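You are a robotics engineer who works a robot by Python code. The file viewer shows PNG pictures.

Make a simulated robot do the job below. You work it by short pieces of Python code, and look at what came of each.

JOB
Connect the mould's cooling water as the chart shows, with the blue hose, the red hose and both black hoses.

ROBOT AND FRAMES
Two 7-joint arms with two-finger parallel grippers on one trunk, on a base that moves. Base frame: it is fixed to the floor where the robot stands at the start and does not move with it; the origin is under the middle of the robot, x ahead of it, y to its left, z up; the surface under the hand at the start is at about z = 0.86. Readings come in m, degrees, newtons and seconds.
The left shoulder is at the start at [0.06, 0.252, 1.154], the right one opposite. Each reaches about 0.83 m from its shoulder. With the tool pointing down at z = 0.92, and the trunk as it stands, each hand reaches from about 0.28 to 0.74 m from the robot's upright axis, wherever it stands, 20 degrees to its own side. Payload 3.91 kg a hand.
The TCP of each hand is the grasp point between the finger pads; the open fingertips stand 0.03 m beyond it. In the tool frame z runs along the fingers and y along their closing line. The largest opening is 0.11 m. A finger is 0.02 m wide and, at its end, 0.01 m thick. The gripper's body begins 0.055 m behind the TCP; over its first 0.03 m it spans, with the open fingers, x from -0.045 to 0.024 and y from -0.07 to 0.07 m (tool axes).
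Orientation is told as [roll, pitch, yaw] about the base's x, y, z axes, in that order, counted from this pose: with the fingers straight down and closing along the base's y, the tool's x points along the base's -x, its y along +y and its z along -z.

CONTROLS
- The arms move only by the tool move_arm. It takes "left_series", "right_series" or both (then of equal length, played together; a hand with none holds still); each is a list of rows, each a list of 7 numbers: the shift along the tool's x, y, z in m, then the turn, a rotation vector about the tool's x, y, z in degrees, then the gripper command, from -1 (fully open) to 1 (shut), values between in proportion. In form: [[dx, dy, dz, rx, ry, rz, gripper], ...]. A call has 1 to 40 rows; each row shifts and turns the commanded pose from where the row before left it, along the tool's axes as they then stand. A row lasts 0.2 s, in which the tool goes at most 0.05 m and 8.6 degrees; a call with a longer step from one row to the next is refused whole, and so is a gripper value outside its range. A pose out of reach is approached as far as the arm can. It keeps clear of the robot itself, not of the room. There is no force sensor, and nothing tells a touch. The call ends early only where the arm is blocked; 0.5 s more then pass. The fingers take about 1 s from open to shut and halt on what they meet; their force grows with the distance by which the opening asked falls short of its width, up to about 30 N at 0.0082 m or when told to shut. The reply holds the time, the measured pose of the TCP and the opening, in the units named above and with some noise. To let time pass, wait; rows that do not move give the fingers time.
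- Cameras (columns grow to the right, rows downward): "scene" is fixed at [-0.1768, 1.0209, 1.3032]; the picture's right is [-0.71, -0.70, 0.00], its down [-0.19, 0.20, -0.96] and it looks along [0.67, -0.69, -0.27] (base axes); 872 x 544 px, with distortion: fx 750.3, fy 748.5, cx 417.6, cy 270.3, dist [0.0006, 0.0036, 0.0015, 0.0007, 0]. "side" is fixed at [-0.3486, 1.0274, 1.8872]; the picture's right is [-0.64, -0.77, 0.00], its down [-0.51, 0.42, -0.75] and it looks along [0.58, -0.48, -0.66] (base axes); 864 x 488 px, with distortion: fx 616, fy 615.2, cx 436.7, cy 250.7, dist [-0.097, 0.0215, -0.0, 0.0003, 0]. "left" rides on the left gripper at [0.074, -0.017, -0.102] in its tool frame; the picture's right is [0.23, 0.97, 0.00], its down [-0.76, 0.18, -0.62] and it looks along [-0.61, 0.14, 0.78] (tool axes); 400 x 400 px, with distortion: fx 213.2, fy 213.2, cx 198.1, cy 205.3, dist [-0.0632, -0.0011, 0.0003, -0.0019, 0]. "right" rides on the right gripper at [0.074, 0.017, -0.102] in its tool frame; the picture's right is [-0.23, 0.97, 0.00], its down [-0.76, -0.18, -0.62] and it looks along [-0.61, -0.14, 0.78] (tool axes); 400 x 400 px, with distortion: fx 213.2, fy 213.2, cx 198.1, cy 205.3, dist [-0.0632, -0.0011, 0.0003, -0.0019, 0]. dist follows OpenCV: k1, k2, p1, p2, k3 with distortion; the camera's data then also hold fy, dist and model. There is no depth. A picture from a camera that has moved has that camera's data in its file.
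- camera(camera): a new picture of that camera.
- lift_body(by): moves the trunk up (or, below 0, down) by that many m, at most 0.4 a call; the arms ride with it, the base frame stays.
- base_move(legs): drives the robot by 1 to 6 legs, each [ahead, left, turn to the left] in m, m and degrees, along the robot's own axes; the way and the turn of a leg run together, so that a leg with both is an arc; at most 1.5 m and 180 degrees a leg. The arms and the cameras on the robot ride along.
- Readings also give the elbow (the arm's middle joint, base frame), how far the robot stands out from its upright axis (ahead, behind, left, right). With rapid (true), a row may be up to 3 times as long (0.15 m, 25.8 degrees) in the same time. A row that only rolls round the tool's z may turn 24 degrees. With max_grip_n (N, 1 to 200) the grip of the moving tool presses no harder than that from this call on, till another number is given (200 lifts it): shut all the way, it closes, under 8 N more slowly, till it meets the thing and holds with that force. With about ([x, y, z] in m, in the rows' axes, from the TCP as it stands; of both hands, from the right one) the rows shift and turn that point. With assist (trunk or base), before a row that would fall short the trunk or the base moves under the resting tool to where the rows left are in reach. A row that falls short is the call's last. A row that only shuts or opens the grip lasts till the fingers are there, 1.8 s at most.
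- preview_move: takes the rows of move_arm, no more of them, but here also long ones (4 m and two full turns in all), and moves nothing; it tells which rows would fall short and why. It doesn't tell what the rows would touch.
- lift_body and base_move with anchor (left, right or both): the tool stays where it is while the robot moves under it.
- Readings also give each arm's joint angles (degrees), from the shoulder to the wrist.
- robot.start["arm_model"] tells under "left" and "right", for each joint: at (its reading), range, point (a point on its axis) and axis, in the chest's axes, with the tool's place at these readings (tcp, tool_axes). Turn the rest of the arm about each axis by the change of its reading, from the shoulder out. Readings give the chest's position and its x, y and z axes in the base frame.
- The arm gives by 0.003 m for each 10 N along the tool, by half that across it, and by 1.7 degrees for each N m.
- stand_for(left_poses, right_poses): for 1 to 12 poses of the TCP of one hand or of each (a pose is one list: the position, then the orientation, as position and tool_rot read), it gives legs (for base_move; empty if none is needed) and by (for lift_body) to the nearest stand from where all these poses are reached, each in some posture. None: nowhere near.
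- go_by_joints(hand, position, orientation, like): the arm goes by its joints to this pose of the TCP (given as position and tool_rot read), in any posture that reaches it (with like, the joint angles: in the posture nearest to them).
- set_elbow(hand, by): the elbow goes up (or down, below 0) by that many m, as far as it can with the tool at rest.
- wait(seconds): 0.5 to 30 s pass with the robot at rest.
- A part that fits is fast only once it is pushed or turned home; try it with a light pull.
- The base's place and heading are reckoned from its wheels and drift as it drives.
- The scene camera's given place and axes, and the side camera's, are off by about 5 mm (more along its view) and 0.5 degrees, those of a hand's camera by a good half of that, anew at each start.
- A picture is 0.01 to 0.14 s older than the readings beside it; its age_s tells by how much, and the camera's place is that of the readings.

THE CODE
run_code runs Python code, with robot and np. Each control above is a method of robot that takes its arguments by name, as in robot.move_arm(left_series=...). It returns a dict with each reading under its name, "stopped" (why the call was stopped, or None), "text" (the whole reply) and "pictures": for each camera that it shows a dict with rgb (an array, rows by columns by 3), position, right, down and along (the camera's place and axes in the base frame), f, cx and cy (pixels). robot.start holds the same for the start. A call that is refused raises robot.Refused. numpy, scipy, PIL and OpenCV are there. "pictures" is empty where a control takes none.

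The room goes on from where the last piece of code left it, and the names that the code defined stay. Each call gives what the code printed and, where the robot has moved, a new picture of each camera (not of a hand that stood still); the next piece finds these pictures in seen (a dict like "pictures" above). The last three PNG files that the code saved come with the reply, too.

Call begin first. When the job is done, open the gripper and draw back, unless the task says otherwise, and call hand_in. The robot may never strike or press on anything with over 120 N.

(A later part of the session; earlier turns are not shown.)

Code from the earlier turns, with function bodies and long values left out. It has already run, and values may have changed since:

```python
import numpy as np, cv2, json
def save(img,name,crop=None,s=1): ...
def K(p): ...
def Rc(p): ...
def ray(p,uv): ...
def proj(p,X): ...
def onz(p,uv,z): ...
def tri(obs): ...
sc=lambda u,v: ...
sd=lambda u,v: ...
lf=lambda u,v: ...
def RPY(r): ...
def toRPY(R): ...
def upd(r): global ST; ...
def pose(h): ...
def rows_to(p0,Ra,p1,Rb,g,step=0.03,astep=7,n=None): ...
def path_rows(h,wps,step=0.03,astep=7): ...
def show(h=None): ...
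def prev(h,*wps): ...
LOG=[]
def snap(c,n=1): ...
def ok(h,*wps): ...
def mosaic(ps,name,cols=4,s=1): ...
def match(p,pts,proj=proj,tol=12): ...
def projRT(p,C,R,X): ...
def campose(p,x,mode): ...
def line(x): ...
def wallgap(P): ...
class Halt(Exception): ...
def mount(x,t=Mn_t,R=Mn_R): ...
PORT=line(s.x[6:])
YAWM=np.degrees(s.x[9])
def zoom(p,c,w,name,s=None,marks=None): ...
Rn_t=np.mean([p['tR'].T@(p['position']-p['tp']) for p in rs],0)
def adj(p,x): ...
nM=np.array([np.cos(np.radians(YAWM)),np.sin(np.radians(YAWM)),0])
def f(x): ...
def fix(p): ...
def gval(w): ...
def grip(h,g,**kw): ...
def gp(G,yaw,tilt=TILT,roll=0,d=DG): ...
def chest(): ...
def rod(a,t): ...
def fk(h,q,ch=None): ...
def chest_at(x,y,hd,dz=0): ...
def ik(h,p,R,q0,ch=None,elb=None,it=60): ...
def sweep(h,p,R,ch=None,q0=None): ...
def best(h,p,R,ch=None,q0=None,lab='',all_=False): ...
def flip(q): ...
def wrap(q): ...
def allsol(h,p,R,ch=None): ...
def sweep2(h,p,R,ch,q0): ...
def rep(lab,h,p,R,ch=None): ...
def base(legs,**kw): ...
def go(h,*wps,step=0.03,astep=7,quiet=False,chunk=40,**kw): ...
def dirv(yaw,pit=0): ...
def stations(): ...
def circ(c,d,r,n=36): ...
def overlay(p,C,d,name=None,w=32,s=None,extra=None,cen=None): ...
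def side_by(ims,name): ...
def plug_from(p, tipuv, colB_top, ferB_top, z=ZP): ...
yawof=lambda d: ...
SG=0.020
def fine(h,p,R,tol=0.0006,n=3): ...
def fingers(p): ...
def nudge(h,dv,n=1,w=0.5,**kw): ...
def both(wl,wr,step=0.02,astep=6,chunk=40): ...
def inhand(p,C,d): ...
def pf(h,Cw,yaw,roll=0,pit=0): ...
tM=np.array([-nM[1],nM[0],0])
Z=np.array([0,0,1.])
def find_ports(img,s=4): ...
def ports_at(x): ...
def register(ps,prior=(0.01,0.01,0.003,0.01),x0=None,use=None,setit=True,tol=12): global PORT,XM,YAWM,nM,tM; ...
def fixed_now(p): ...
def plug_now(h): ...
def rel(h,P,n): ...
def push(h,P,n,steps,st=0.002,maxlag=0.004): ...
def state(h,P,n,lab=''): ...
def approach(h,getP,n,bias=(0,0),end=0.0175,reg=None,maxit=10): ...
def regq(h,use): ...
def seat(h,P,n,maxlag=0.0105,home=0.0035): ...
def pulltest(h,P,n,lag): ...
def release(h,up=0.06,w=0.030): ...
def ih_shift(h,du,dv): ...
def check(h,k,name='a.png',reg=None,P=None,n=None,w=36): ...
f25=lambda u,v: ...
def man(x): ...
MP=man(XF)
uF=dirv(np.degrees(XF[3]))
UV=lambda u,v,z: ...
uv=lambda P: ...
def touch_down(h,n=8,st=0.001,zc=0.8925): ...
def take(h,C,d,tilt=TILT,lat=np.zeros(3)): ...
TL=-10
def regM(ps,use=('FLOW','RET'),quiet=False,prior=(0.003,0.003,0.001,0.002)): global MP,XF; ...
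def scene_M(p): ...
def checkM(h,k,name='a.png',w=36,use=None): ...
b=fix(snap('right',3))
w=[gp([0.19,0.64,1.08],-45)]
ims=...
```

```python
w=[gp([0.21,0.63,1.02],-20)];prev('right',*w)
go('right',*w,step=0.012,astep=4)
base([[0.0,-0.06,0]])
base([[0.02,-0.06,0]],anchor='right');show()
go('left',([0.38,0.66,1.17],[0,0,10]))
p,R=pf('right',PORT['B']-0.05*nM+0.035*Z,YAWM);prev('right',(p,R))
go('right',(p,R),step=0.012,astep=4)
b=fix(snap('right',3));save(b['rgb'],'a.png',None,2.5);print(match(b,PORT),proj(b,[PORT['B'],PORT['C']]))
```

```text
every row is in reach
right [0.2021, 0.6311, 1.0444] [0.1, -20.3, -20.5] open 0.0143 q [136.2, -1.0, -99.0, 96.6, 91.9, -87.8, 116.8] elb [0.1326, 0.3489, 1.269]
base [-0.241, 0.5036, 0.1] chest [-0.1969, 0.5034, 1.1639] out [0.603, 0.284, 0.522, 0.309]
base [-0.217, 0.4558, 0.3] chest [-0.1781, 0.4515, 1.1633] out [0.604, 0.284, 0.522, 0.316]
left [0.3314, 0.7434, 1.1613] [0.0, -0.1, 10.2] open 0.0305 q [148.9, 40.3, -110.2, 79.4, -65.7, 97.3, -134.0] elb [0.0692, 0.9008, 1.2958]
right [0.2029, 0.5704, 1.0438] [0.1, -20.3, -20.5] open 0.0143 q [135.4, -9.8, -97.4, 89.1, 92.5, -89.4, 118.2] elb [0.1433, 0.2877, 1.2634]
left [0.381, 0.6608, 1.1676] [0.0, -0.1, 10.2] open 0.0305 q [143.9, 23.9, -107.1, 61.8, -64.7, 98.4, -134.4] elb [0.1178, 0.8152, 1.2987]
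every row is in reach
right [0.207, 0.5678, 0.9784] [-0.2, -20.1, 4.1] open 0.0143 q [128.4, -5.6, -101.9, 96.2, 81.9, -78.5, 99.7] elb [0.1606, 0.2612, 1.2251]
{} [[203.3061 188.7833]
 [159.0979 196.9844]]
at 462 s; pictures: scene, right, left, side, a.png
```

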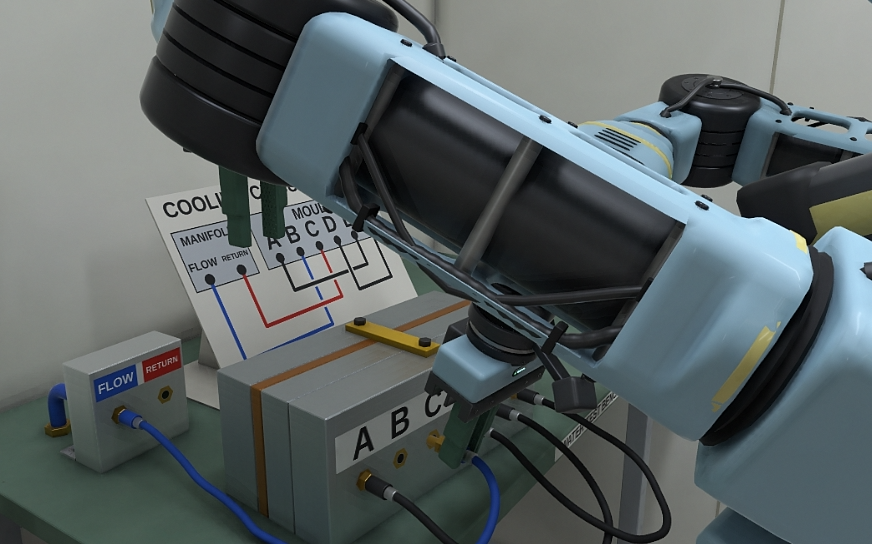

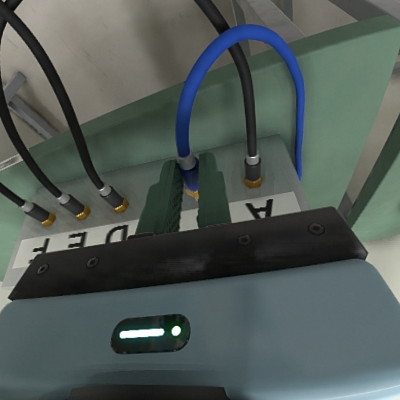

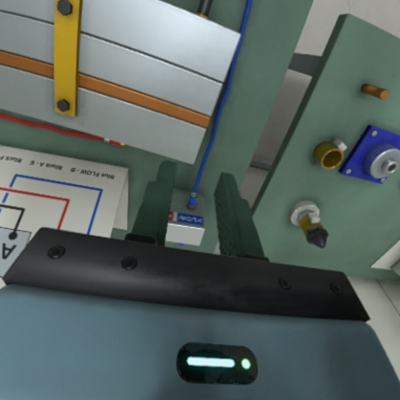

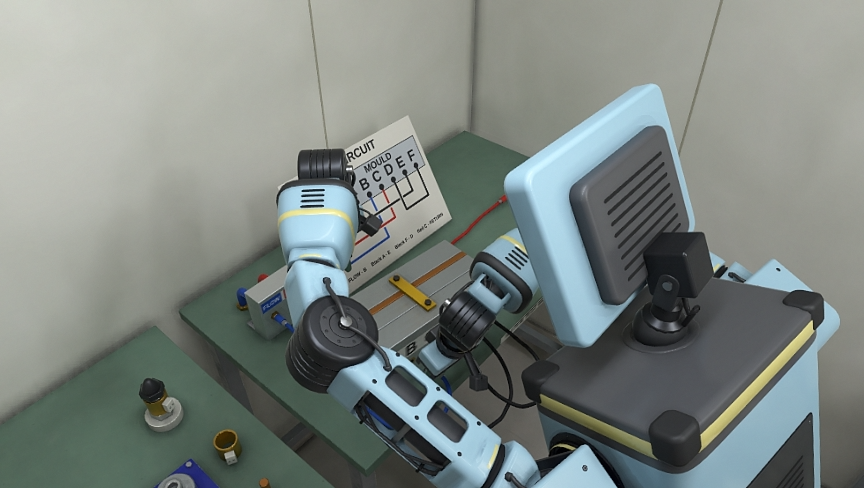

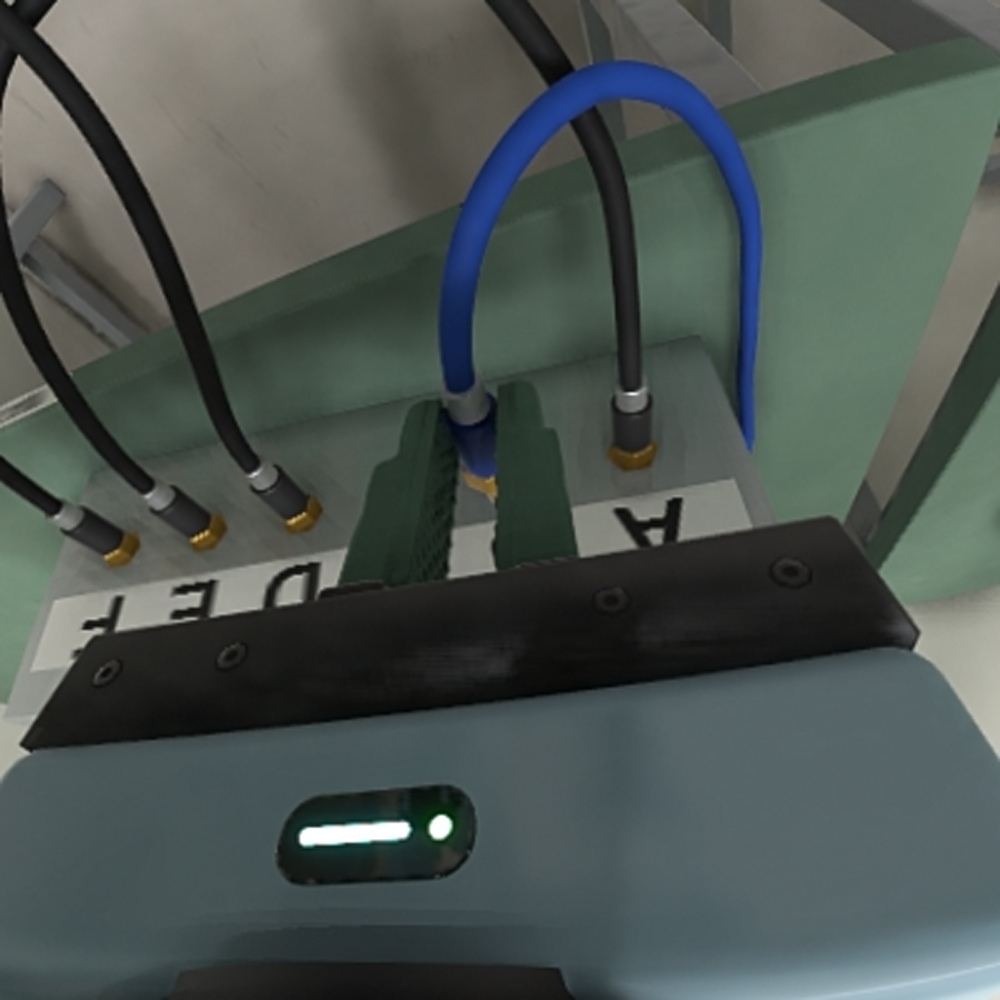

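```python
VR=[]
for off in [-0.045*nM+0.03*tM+0.04*Z,-0.04*nM-0.04*tM+0.03*Z,-0.036*nM-0.035*tM+0.008*Z,-0.034*nM+0.015*tM+0.025*Z]:
    go('right',pf('right',PORT['B']+off,YAWM),step=0.012,quiet=True);VR.append(fix(snap('right',2)))
    print(match(VR[-1],{k:PORT[k] for k in 'BC'}),proj(VR[-1],[PORT['B'],PORT['C']]).round(1).tolist())
register(VR,use='BC',prior=(0.01,0.01,0.001,0.005))
p,R=pf('right',PORT['B']-0.027*nM,YAWM);go('right',pf('right',PORT['B']-0.032*nM+0.012*Z,YAWM),(p,R),step=0.008);fine('right',p,R,tol=0.001,n=2)
a,s1=check('right','B');print(match(a,{k:PORT[k] for k in 'BC'}),proj(a,PORT['C']))
```

```text
{} [[178.1, 187.6], [135.0, 196.2]]
{'B': array([242.8586, 178.1753])} [[240.9, 179.4], [192.2, 188.7]]
{'B': array([244.8883, 194.5613])} [[241.8, 195.9], [189.4, 205.2]]
{} [[188.9, 190.1], [142.0, 199.0]]
reg BB mm [-5.2  5.1  0.4] deg -0.27 rms px 0.34
right [0.2319, 0.5705, 0.9434] [0.3, -19.8, 3.9] open 0.0143 q [126.3, -6.6, -105.4, 91.1, 80.4, -74.6, 96.8] elb [0.1659, 0.2683, 1.204]
right fine err mm [0.2 0.2 0.9] rot [-0.2 -0.1  0.1]
right tip rel port: along -12.3 left -0.2 up -0.9 mm | collar gap 27.3 | yaw err 0.1 pitch -0.1
{} [150.6049 215.383 ]
at 473 s; pictures: scene, right, side, a.png
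```

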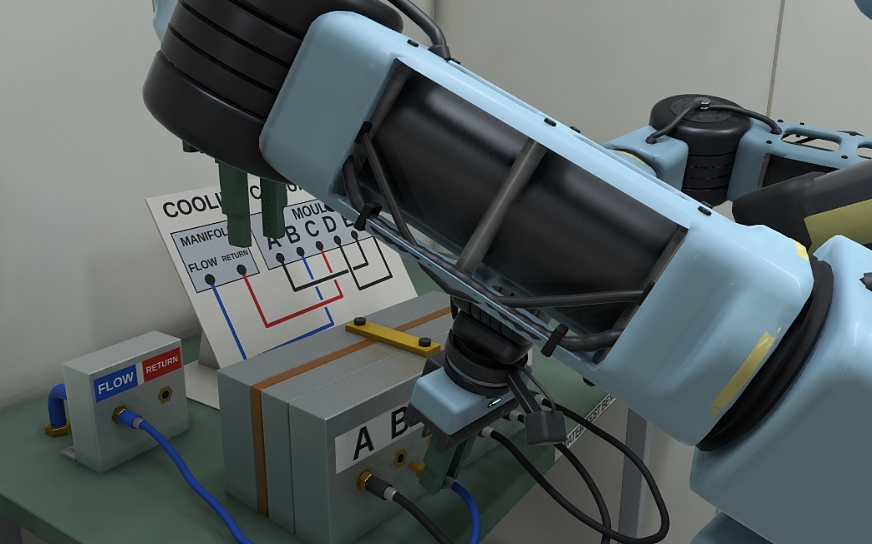

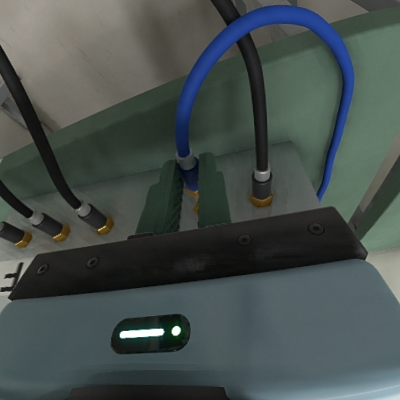

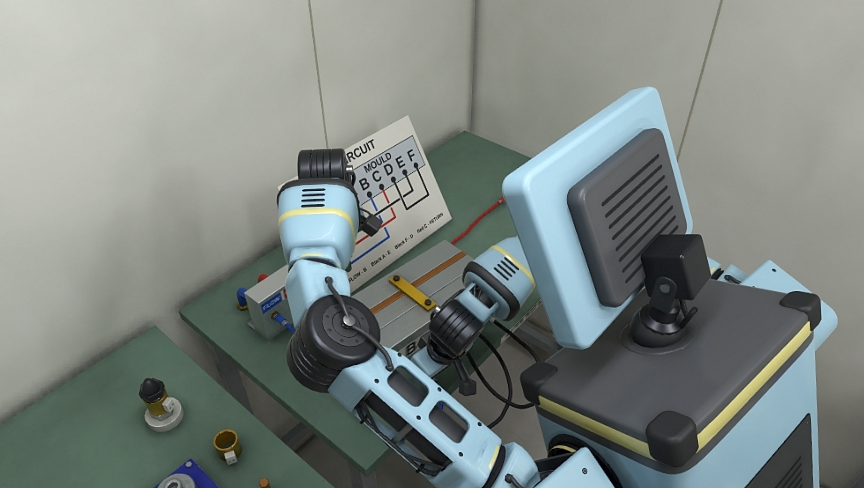

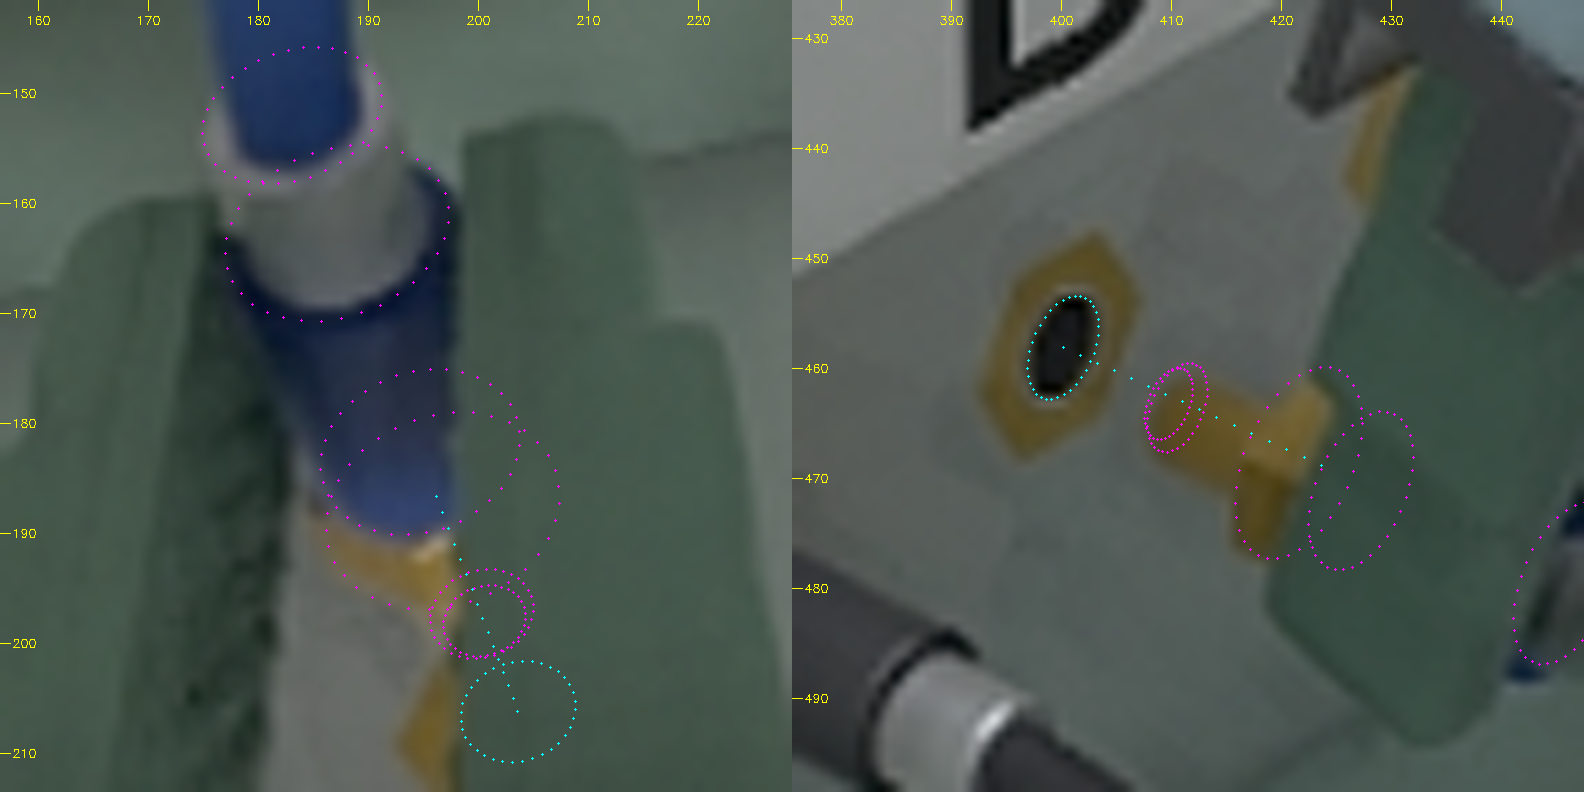

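```python
ok_=approach('right',lambda:PORT['B'],nM,bias=(0.0002,0.0012),end=0.019)
a,s1=check('right','B')
```

```text
gap 27.3 left -0.4 up -2.1
  gap 25.0 left 0.6 up -1.2
  gap 22.9 left -0.6 up -0.6
  gap 20.7 left -0.5 up -0.7
  gap 20.1 left -0.6 up -0.1
  gap 17.6 left -0.6 up 1.5
  gap 20.5 left -0.9 up 0.8
  gap 19.1 left 0.9 up -2.0
  gap 17.8 left 0.6 up 0.2
right tip rel port: along -2.8 left 0.8 up 1.4 mm | collar gap 17.8 | yaw err -0.5 pitch 0.0
at 481 s; pictures: scene, right, side, a.png
```

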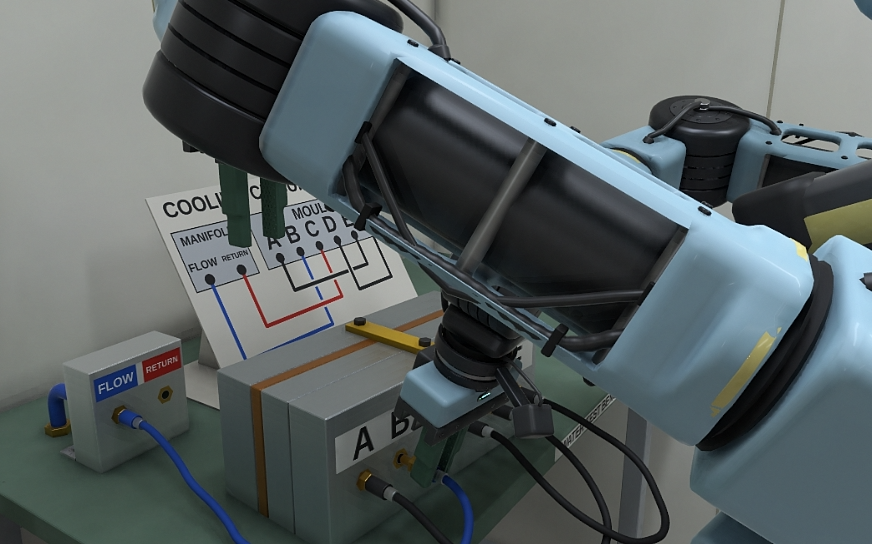

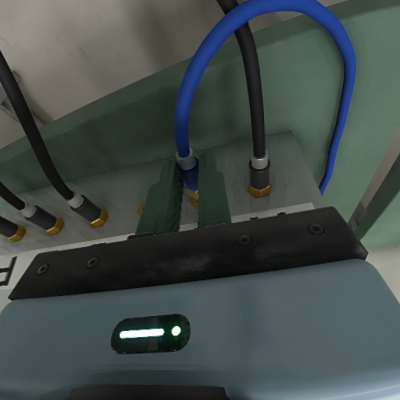

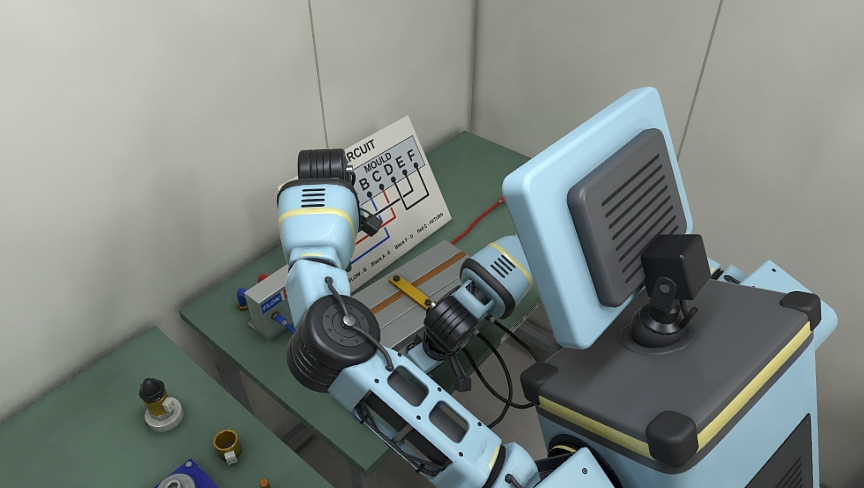

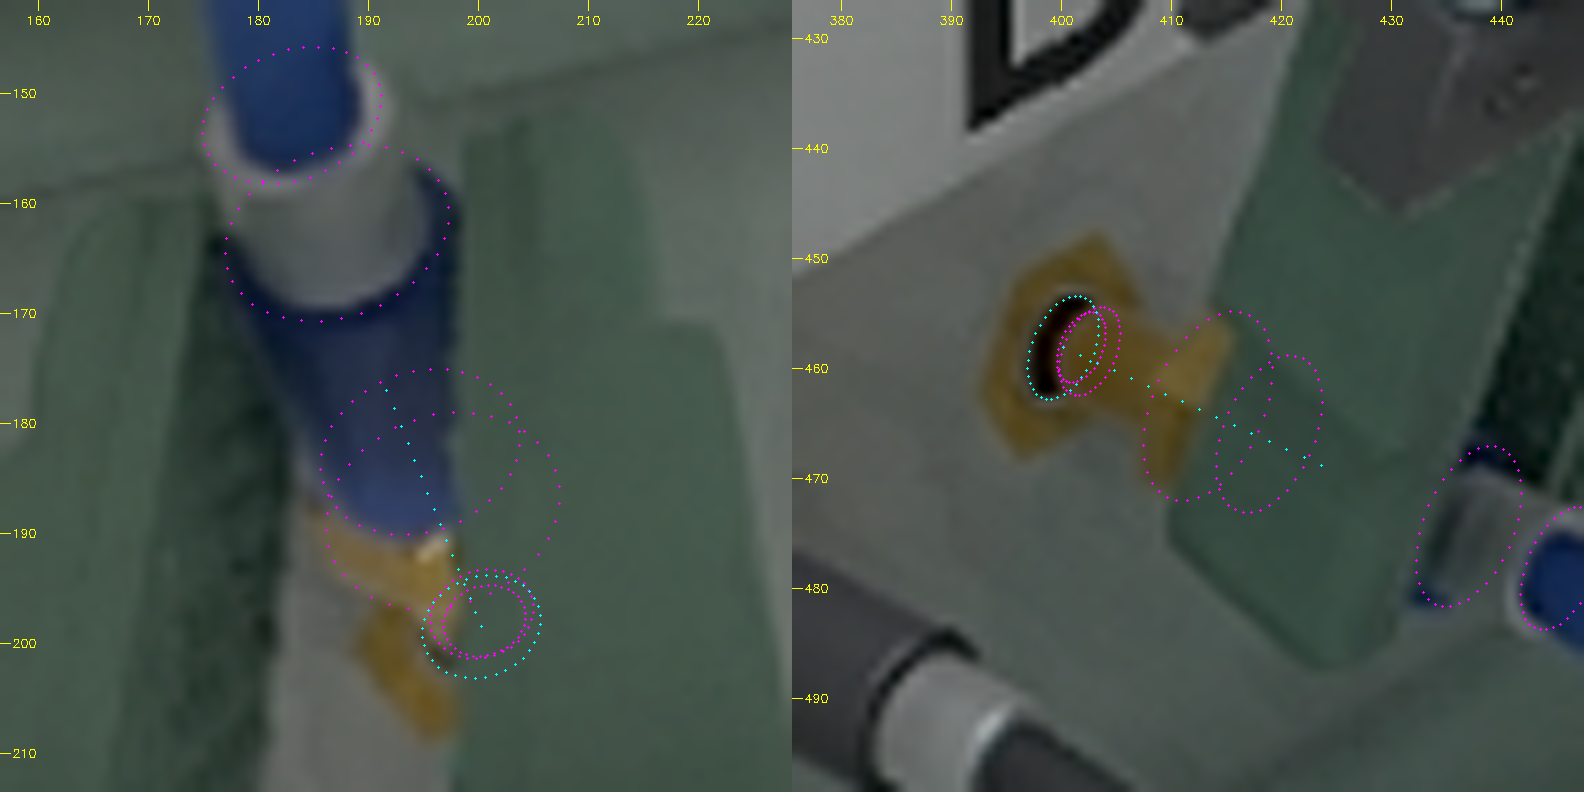

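```python
lag=seat('right',PORT['B'],nM)
a,s1=check('right','B')
if state('right',PORT['B'],nM)<0.0035 and pulltest('right',PORT['B'],nM,lag):
    release('right');go('right',([0.25,0.50,1.06],[0,-15,0]),([0.27,0.33,1.1],[0,-10,-15]),step=0.02)
    s1=snap('scene',3);side_by([overlay(fixed_now(s1),PORT[k],nM,w=30,s=8) for k in 'AB']+[overlay(scene_M(s1),MP['FLOW'],uF,w=30,s=8)],'b.png')
```

```text
lag 0.0 gap 15.9 left 0.3 up 0.9 pitch 0.0 open 14.3
  lag 1.3 gap 15.1 left -0.1 up 1.8 pitch 0.0 open 14.3
  lag 2.1 gap 13.9 left -0.5 up 0.9 pitch -0.2 open 14.3
  lag 0.2 gap 10.0 left 0.3 up 0.1 pitch -0.4 open 14.3
  lag 1.9 gap 9.8 left 0.9 up 0.5 pitch -0.6 open 14.3
  lag 1.6 gap 7.4 left -0.1 up 0.6 pitch -0.5 open 14.3
  lag 2.8 gap 6.7 left 0.0 up 0.4 pitch -0.7 open 14.3
  lag 3.3 gap 5.2 left -0.5 up 1.0 pitch -0.8 open 14.3
  lag 6.1 gap 6.0 left -0.2 up 1.1 pitch -1.1 open 14.3
  lag 7.4 gap 5.3 left -0.6 up 1.1 pitch -1.1 open 14.3
  lag 6.5 gap 2.4 left -0.4 up -0.2 pitch -1.1 open 14.3
  lag 5.5 gap -0.6 left 0.5 up 1.1 pitch -1.3 open 14.3
  lag 7.5 gap -0.6 left 0.6 up 1.1 pitch -1.5 open 14.3
right tip rel port: along 15.6 left 0.4 up 0.7 mm | collar gap -0.6 | yaw err -0.5 pitch -1.5
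   gap -0.6 left 0.6 up 1.1 pitch -1.5 open 14.3
  home gap -0.6 left 0.6 up 1.1 pitch -1.5 open 14.3
  neutral gap -0.6 left 0.6 up 0.9 pitch -0.6 open 14.3
  pull 4mm gap 0.2 left 0.1 up 0.8 pitch -0.2 open 14.3
  neutral gap 0.3 left 0.2 up 0.9 pitch -0.5 open 14.3
held
right opening 0.0304
right [0.236, 0.5712, 1.0018] [0.1, -19.9, 3.3] open 0.0304 q [131.3, -5.6, -100.5, 90.3, 85.7, -78.9, 93.8] elb [0.1602, 0.2642, 1.235]
right [0.2707, 0.3306, 1.1022] [-0.1, -10.2, -14.7] open 0.0304 q [138.3, 30.9, -95.6, 103.7, 100.6, -91.2, 87.0] elb [0.1195, 0.0573, 1.2678]
at 504 s; pictures: scene, right, side, a.png, b.png
```

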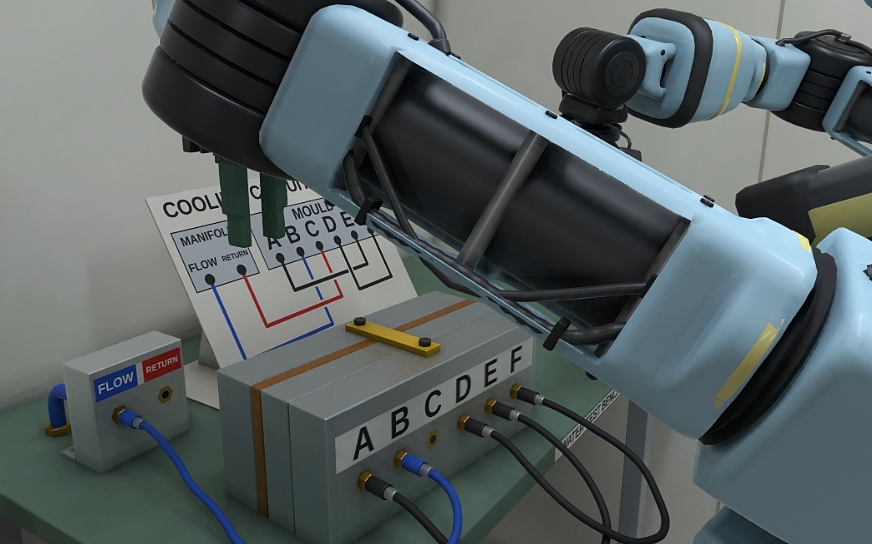

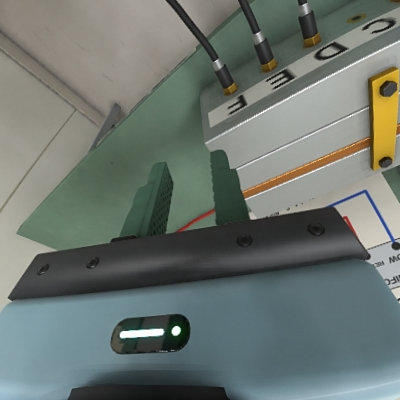

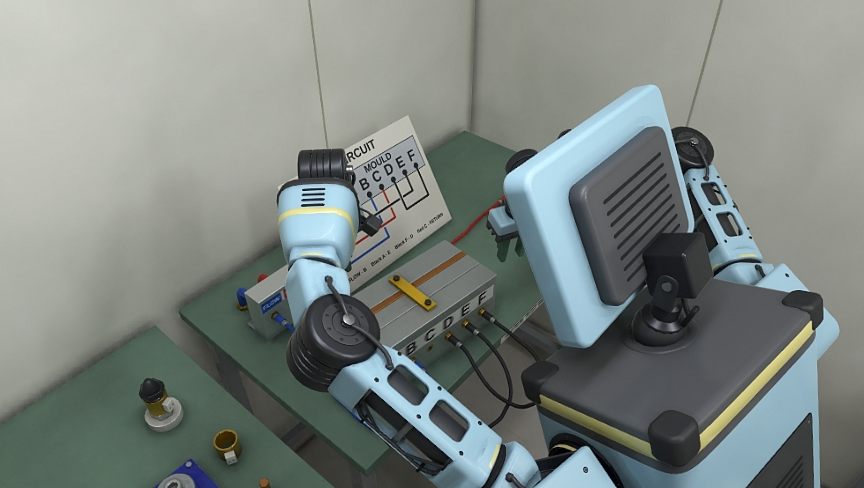

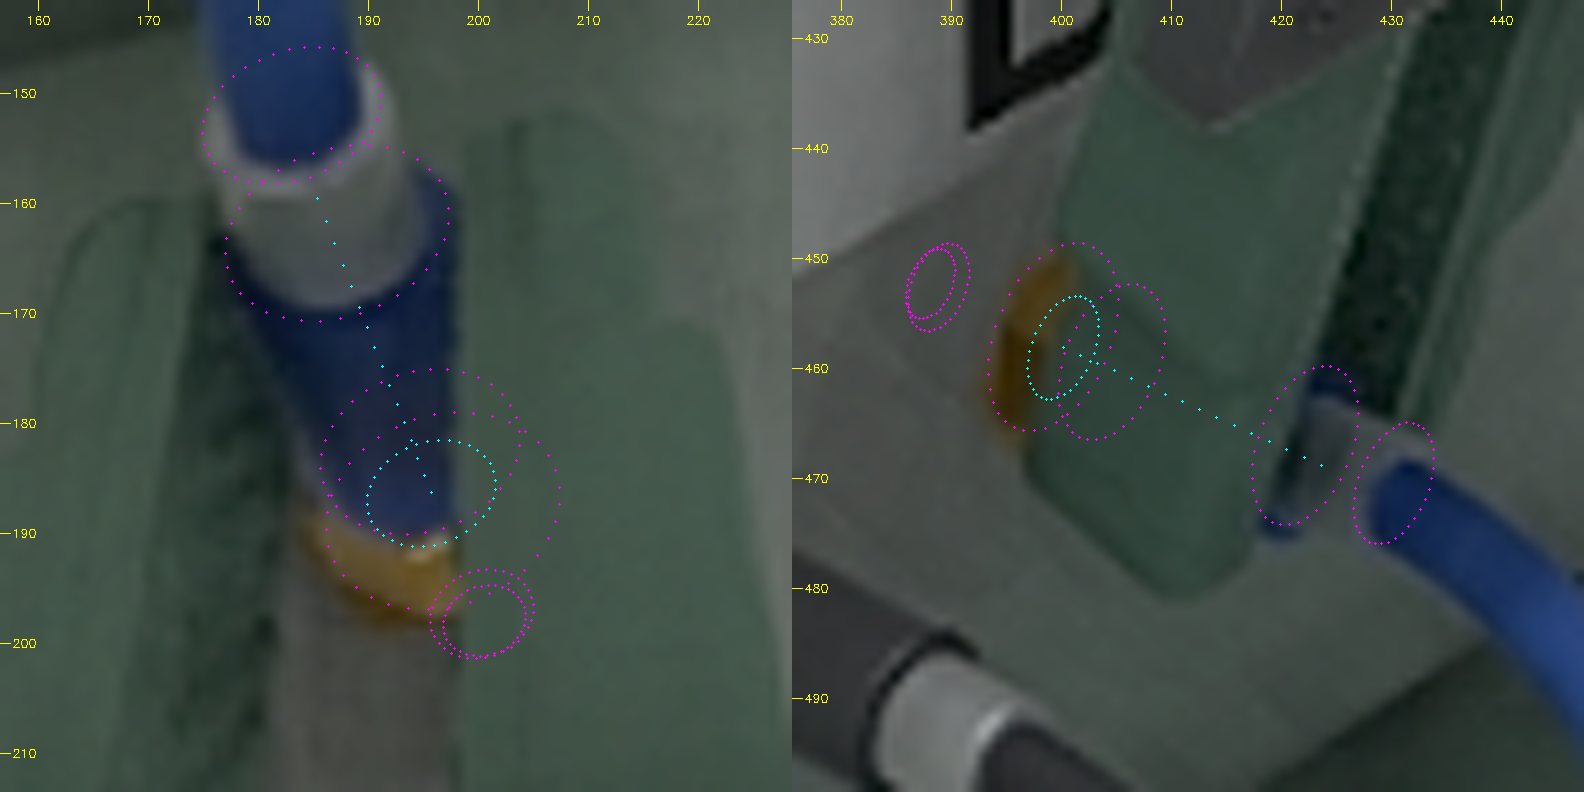

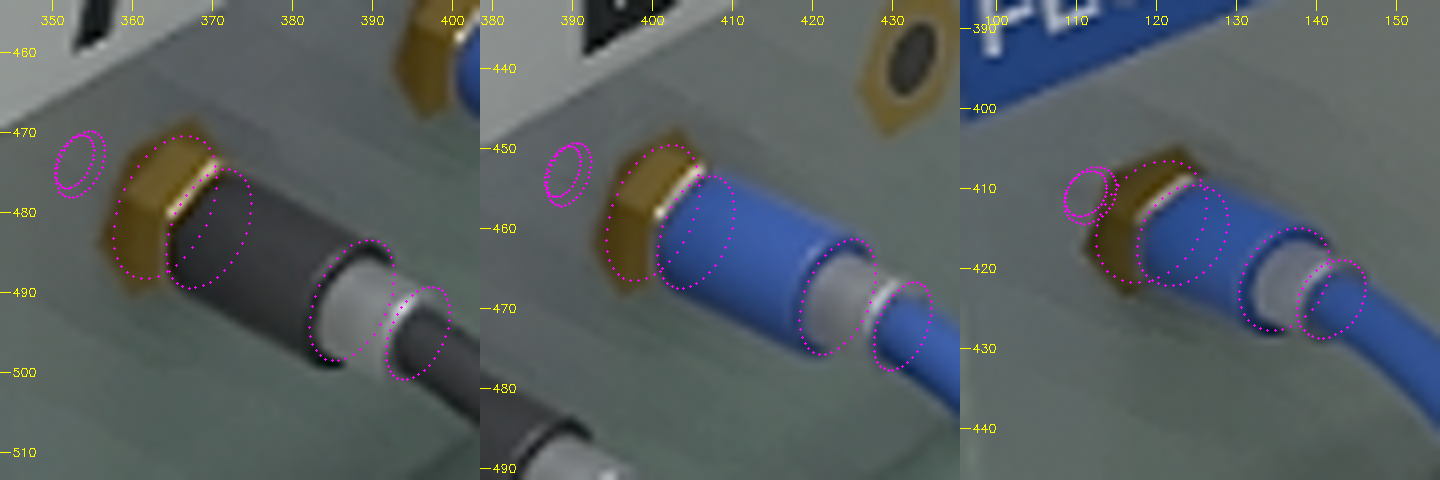

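```python
grip('right',gval(0.036));grip('left',gval(0.03))
go('left',([0.29,0.72,1.14],[0,-5,45]))
base([[0.0,-0.125,0],[0.195,0,0]]);show()
w=[([0.54,0.10,1.08],[0,-15,-55]),gp(UV(0.605,-0.115,0.95),-79.5)]
go('right',*w,step=0.025,chunk=3)
w=[gp(UV(0.604,0.45,1.05),90,tilt=TL),gp(UV(0.604,0.442,0.95),101,tilt=TL)]
prev('left',*w,gp(UV(0.604,0.442,0.868),101,tilt=TL))
go('left',*w,step=0.02)
a=fix(snap('left',3));b=fix(snap('right',3))
side_by([zoom(a,(200,130),50,None,8),zoom(b,(190,125),50,None,8)],'a.png')
```

```text
right opening 0.0364
left opening 0.0305
left [0.2886, 0.7203, 1.1414] [0.1, -5.0, 44.8] open 0.0305 q [153.1, 43.8, -112.2, 96.0, -68.2, 93.1, -88.1] elb [0.0486, 0.9168, 1.3016]
base [-0.0231, 0.3292, 0.4] chest [0.02, 0.3271, 1.1607] out [0.564, 0.285, 0.539, 0.461]
left [0.4854, 0.5965, 1.1402] [0.2, -4.8, 45.0] open 0.0305 q [153.1, 43.8, -112.2, 96.0, -68.2, 93.0, -88.2] elb [0.2479, 0.7929, 1.3041]
right [0.4689, 0.2075, 1.1009] [-0.1, -10.1, -14.6] open 0.0364 q [138.6, 30.9, -95.4, 103.7, 100.8, -91.4, 86.9] elb [0.3186, -0.0705, 1.2704]
right [0.616, 0.0033, 0.9755] [0.2, -19.8, -79.4] open 0.0364 q [124.3, 32.4, -108.7, 67.9, 84.4, -88.7, 114.7] elb [0.3335, -0.0789, 1.1933]
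every row is in reach
left [0.5158, 0.5389, 0.9772] [0.1, -10.3, 100.9] open 0.0305 q [138.6, 27.9, -124.0, 90.3, -72.6, 78.2, -26.2] elb [0.3196, 0.7153, 1.261]
at 521 s; pictures: scene, right, left, side, a.png
```

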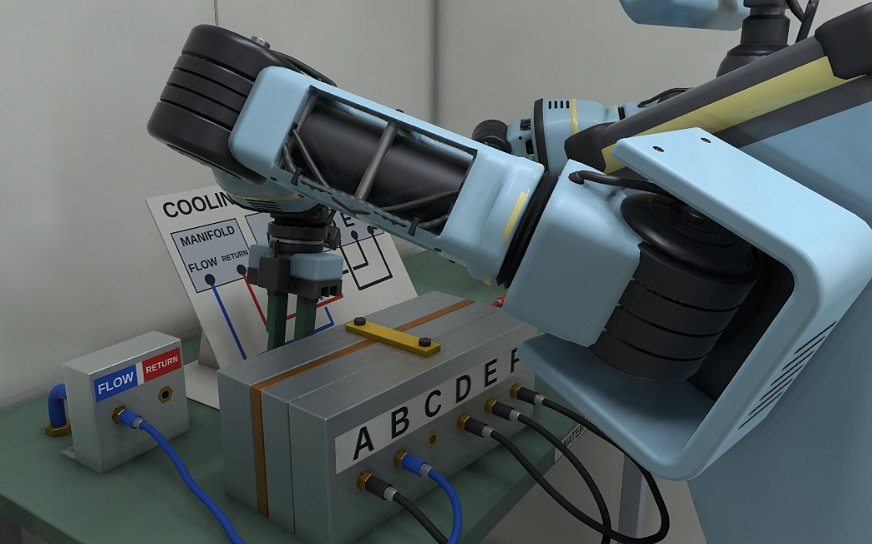

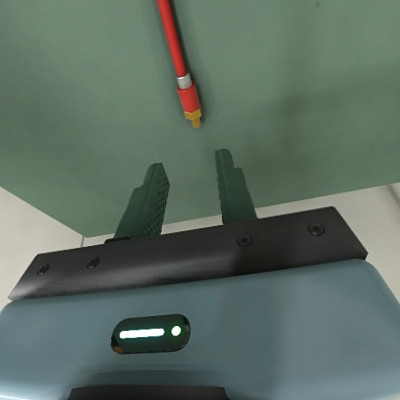

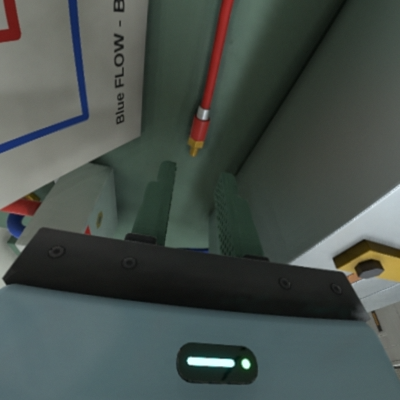

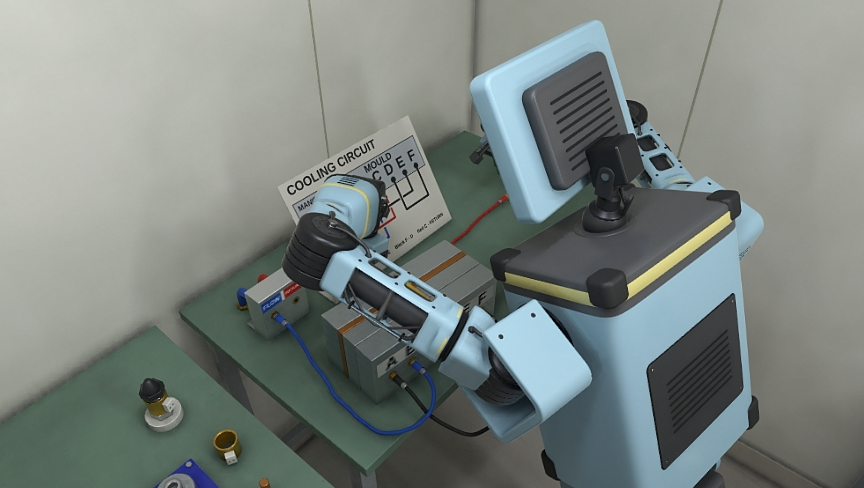

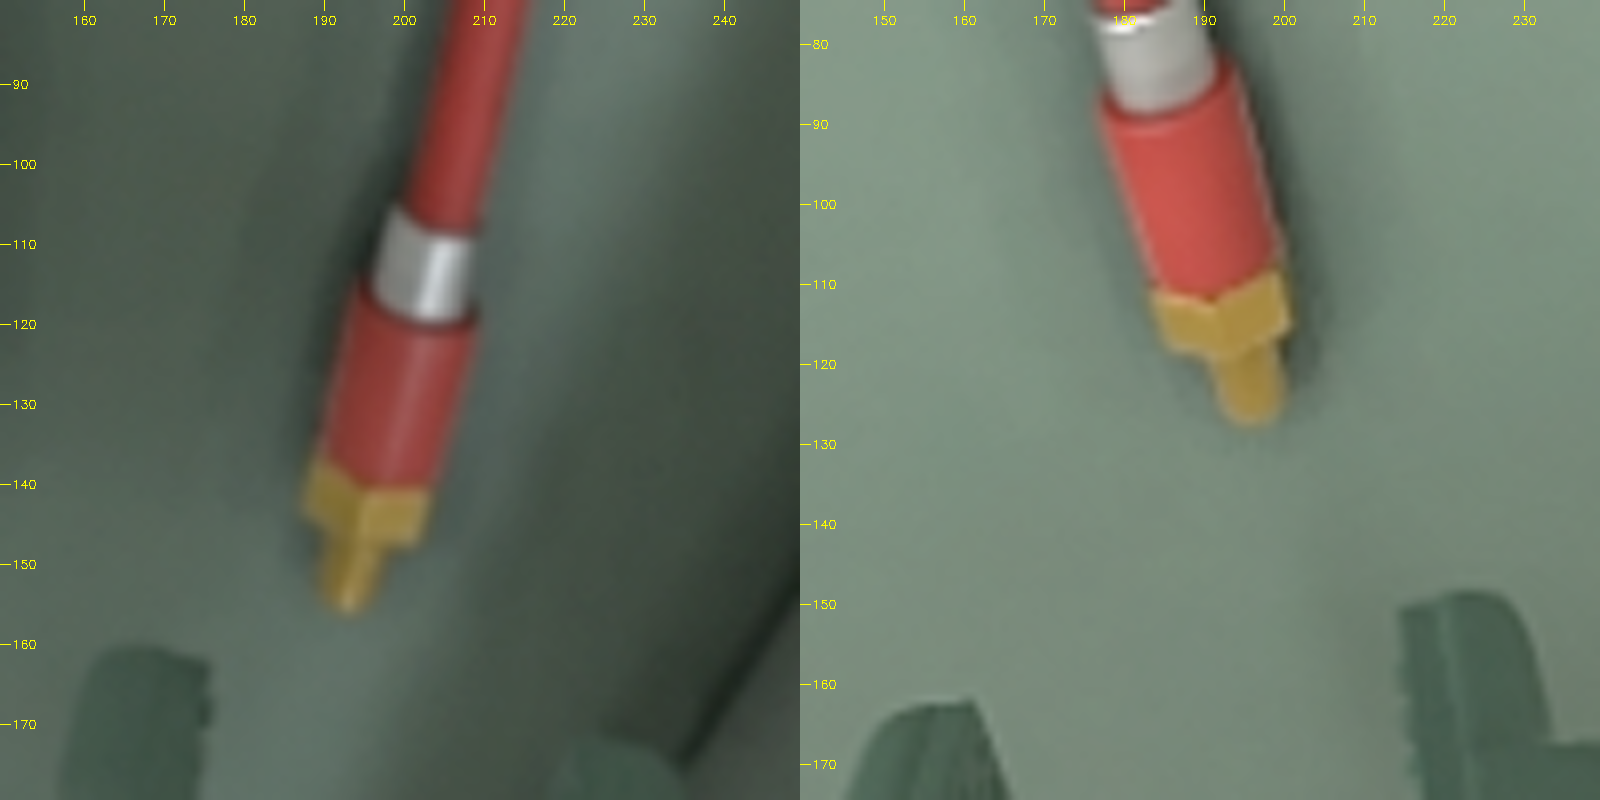

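```python
C1,d1=plug_from(a,None,(196.3,140.5),(204,108.7));print(C1,uv(C1),yawof(d1))
C2,d2=plug_from(b,None,(191.3,111.8),(182.5,76));print(C2,uv(C2),yawof(d2),'length',np.linalg.norm(C1-C2)+0.03)
for q in [(236,173),(290,95),(346,0)]: print('mould foot',uv(onz(a,q,0.86)))
for q in [(300,249),(399,186)]: print('mould top edge',uv(onz(a,q,1.0)))
print('chart corner',uv(onz(a,(141,136),0.86)))
p,R=gp(C1-SG*d1,yawof(d1),tilt=TL,roll=4);print([uv(p+R@np.array([x,0.056,z])).round(3) for x in(-0.045,0.024) for z in(-0.055,-0.10)])
p,R=gp(C1-SG*d1,yawof(d1),tilt=TL,roll=0);print([uv(p+R@np.array([x,0.056,z])).round(3) for x in(-0.045,0.024) for z in(-0.055,-0.10)])
```

```text
len 0.032327675638715477
[0.5098 0.5652 0.8675] [0.6026 0.465  0.8675] 101.36367821489786
len 0.03266268453376341
[ 0.6237 -0.0175  0.8675] [ 0.6105 -0.1287  0.8675] -80.7333563197879 length 0.6236841555543647
mould foot [0.5442 0.4978 0.86  ]
mould foot [0.5299 0.3977 0.86  ]
mould foot [0.5248 0.3232 0.86  ]
mould top edge [0.5423 0.4333 1.    ]
mould top edge [0.5311 0.3785 1.    ]
chart corner [0.6597 0.4764 0.86  ]
[array([0.553, 0.474, 0.959]), array([0.556, 0.467, 1.003]), array([0.553, 0.406, 0.947]), array([0.556, 0.399, 0.991])]
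[array([0.546, 0.474, 0.955]), array([0.547, 0.466, 0.999]), array([0.548, 0.406, 0.943]), array([0.548, 0.398, 0.987])]
at 521 s; pictures: none, as the robot has not moved
```

```python
go('right',gp(C2-SG*d2+[0,0,0.03],yawof(d2)),gp(C2-SG*d2+[0,0,0.012],yawof(d2)),step=0.015,chunk=3)
b=fix(snap('right',3));overlay(b,C2,d2,'a.png',w=45,extra=fingers(b));
```

```text
right [0.6155, 0.0123, 0.9017] [-0.2, -20.2, -80.5] open 0.0364 q [116.6, 29.5, -109.6, 64.0, 81.6, -83.2, 117.6] elb [0.3427, -0.0622, 1.1596]
  MISS [ 0.0035 -0.0013  0.0022]
at 524 s; pictures: scene, right, side, a.png
```

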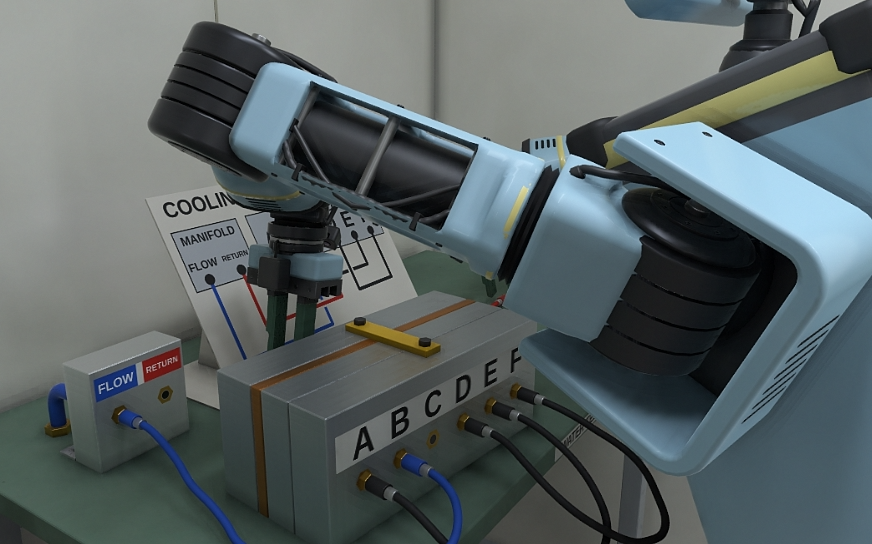

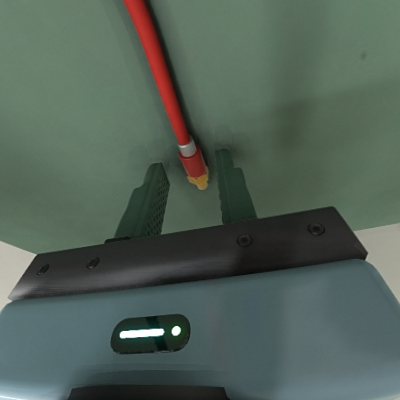

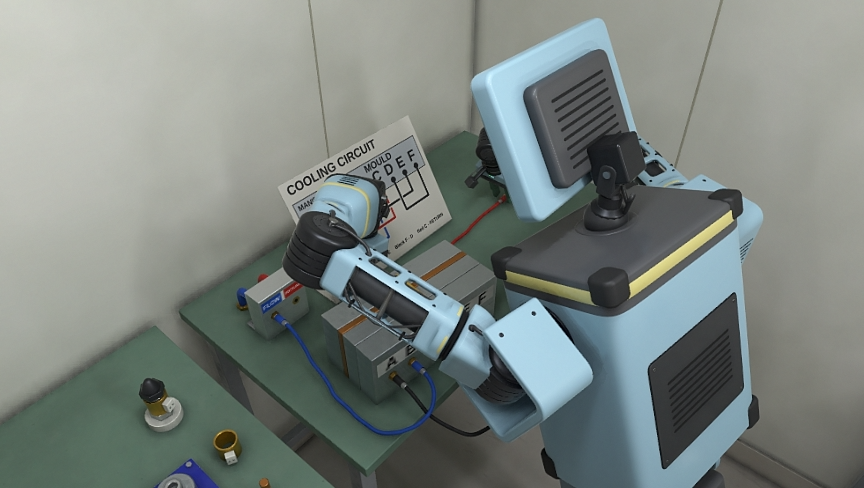

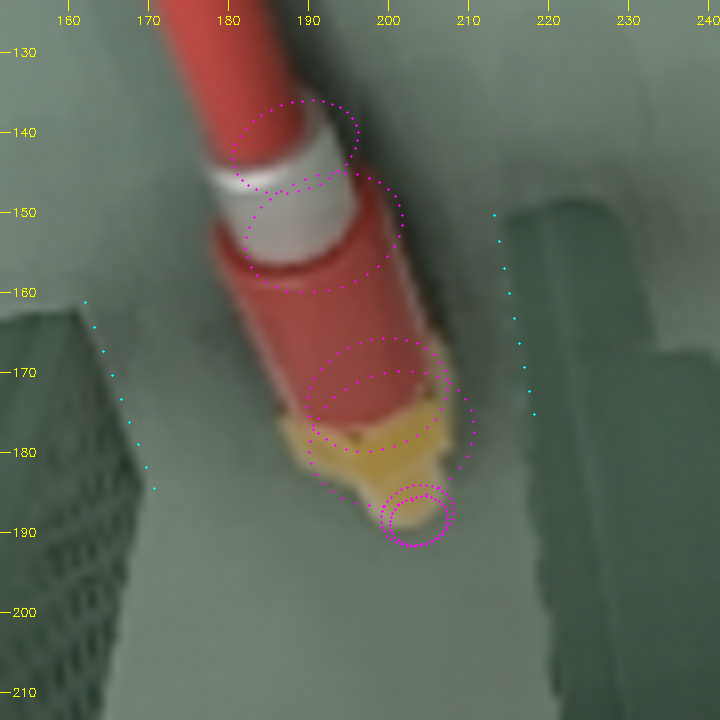

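```python
raw=LOG[-1];print('cam vs reading',(raw['position']-(raw['tp']+raw['tR']@Rn_t))*1e3)
C2,d2=plug_from(b,None,(195.8,177),(184,144.3));print(C2,uv(C2),yawof(d2))
p,R=gp(C2-SG*d2+[0,0,0.006],yawof(d2));go('right',(p,R),step=0.006);fine('right',p,R,tol=0.001,n=2)
b=fix(snap('right',3));raw=LOG[-1];print('cam vs reading',(raw['position']-(raw['tp']+raw['tR']@Rn_t))*1e3);overlay(b,C2,d2,'a.png',w=45,extra=fingers(b));
```

```text
cam vs reading [ 2.5981  0.3771 -0.7441]
len 0.03179870387396821
[ 0.6213 -0.0138  0.8675] [ 0.6088 -0.1246  0.8675] -79.97401089059362
right [0.6172, 0.0138, 0.8995] [0.2, -20.0, -80.4] open 0.0364 q [116.2, 29.6, -109.5, 64.4, 81.3, -82.5, 117.7] elb [0.3412, -0.0652, 1.1543]
right fine err mm [0.8 1.4 0.1] rot [-0.1  0.   0.1]
cam vs reading [-0.9599  0.6407 -1.337 ]
at 526 s; pictures: scene, right, side, a.png
```

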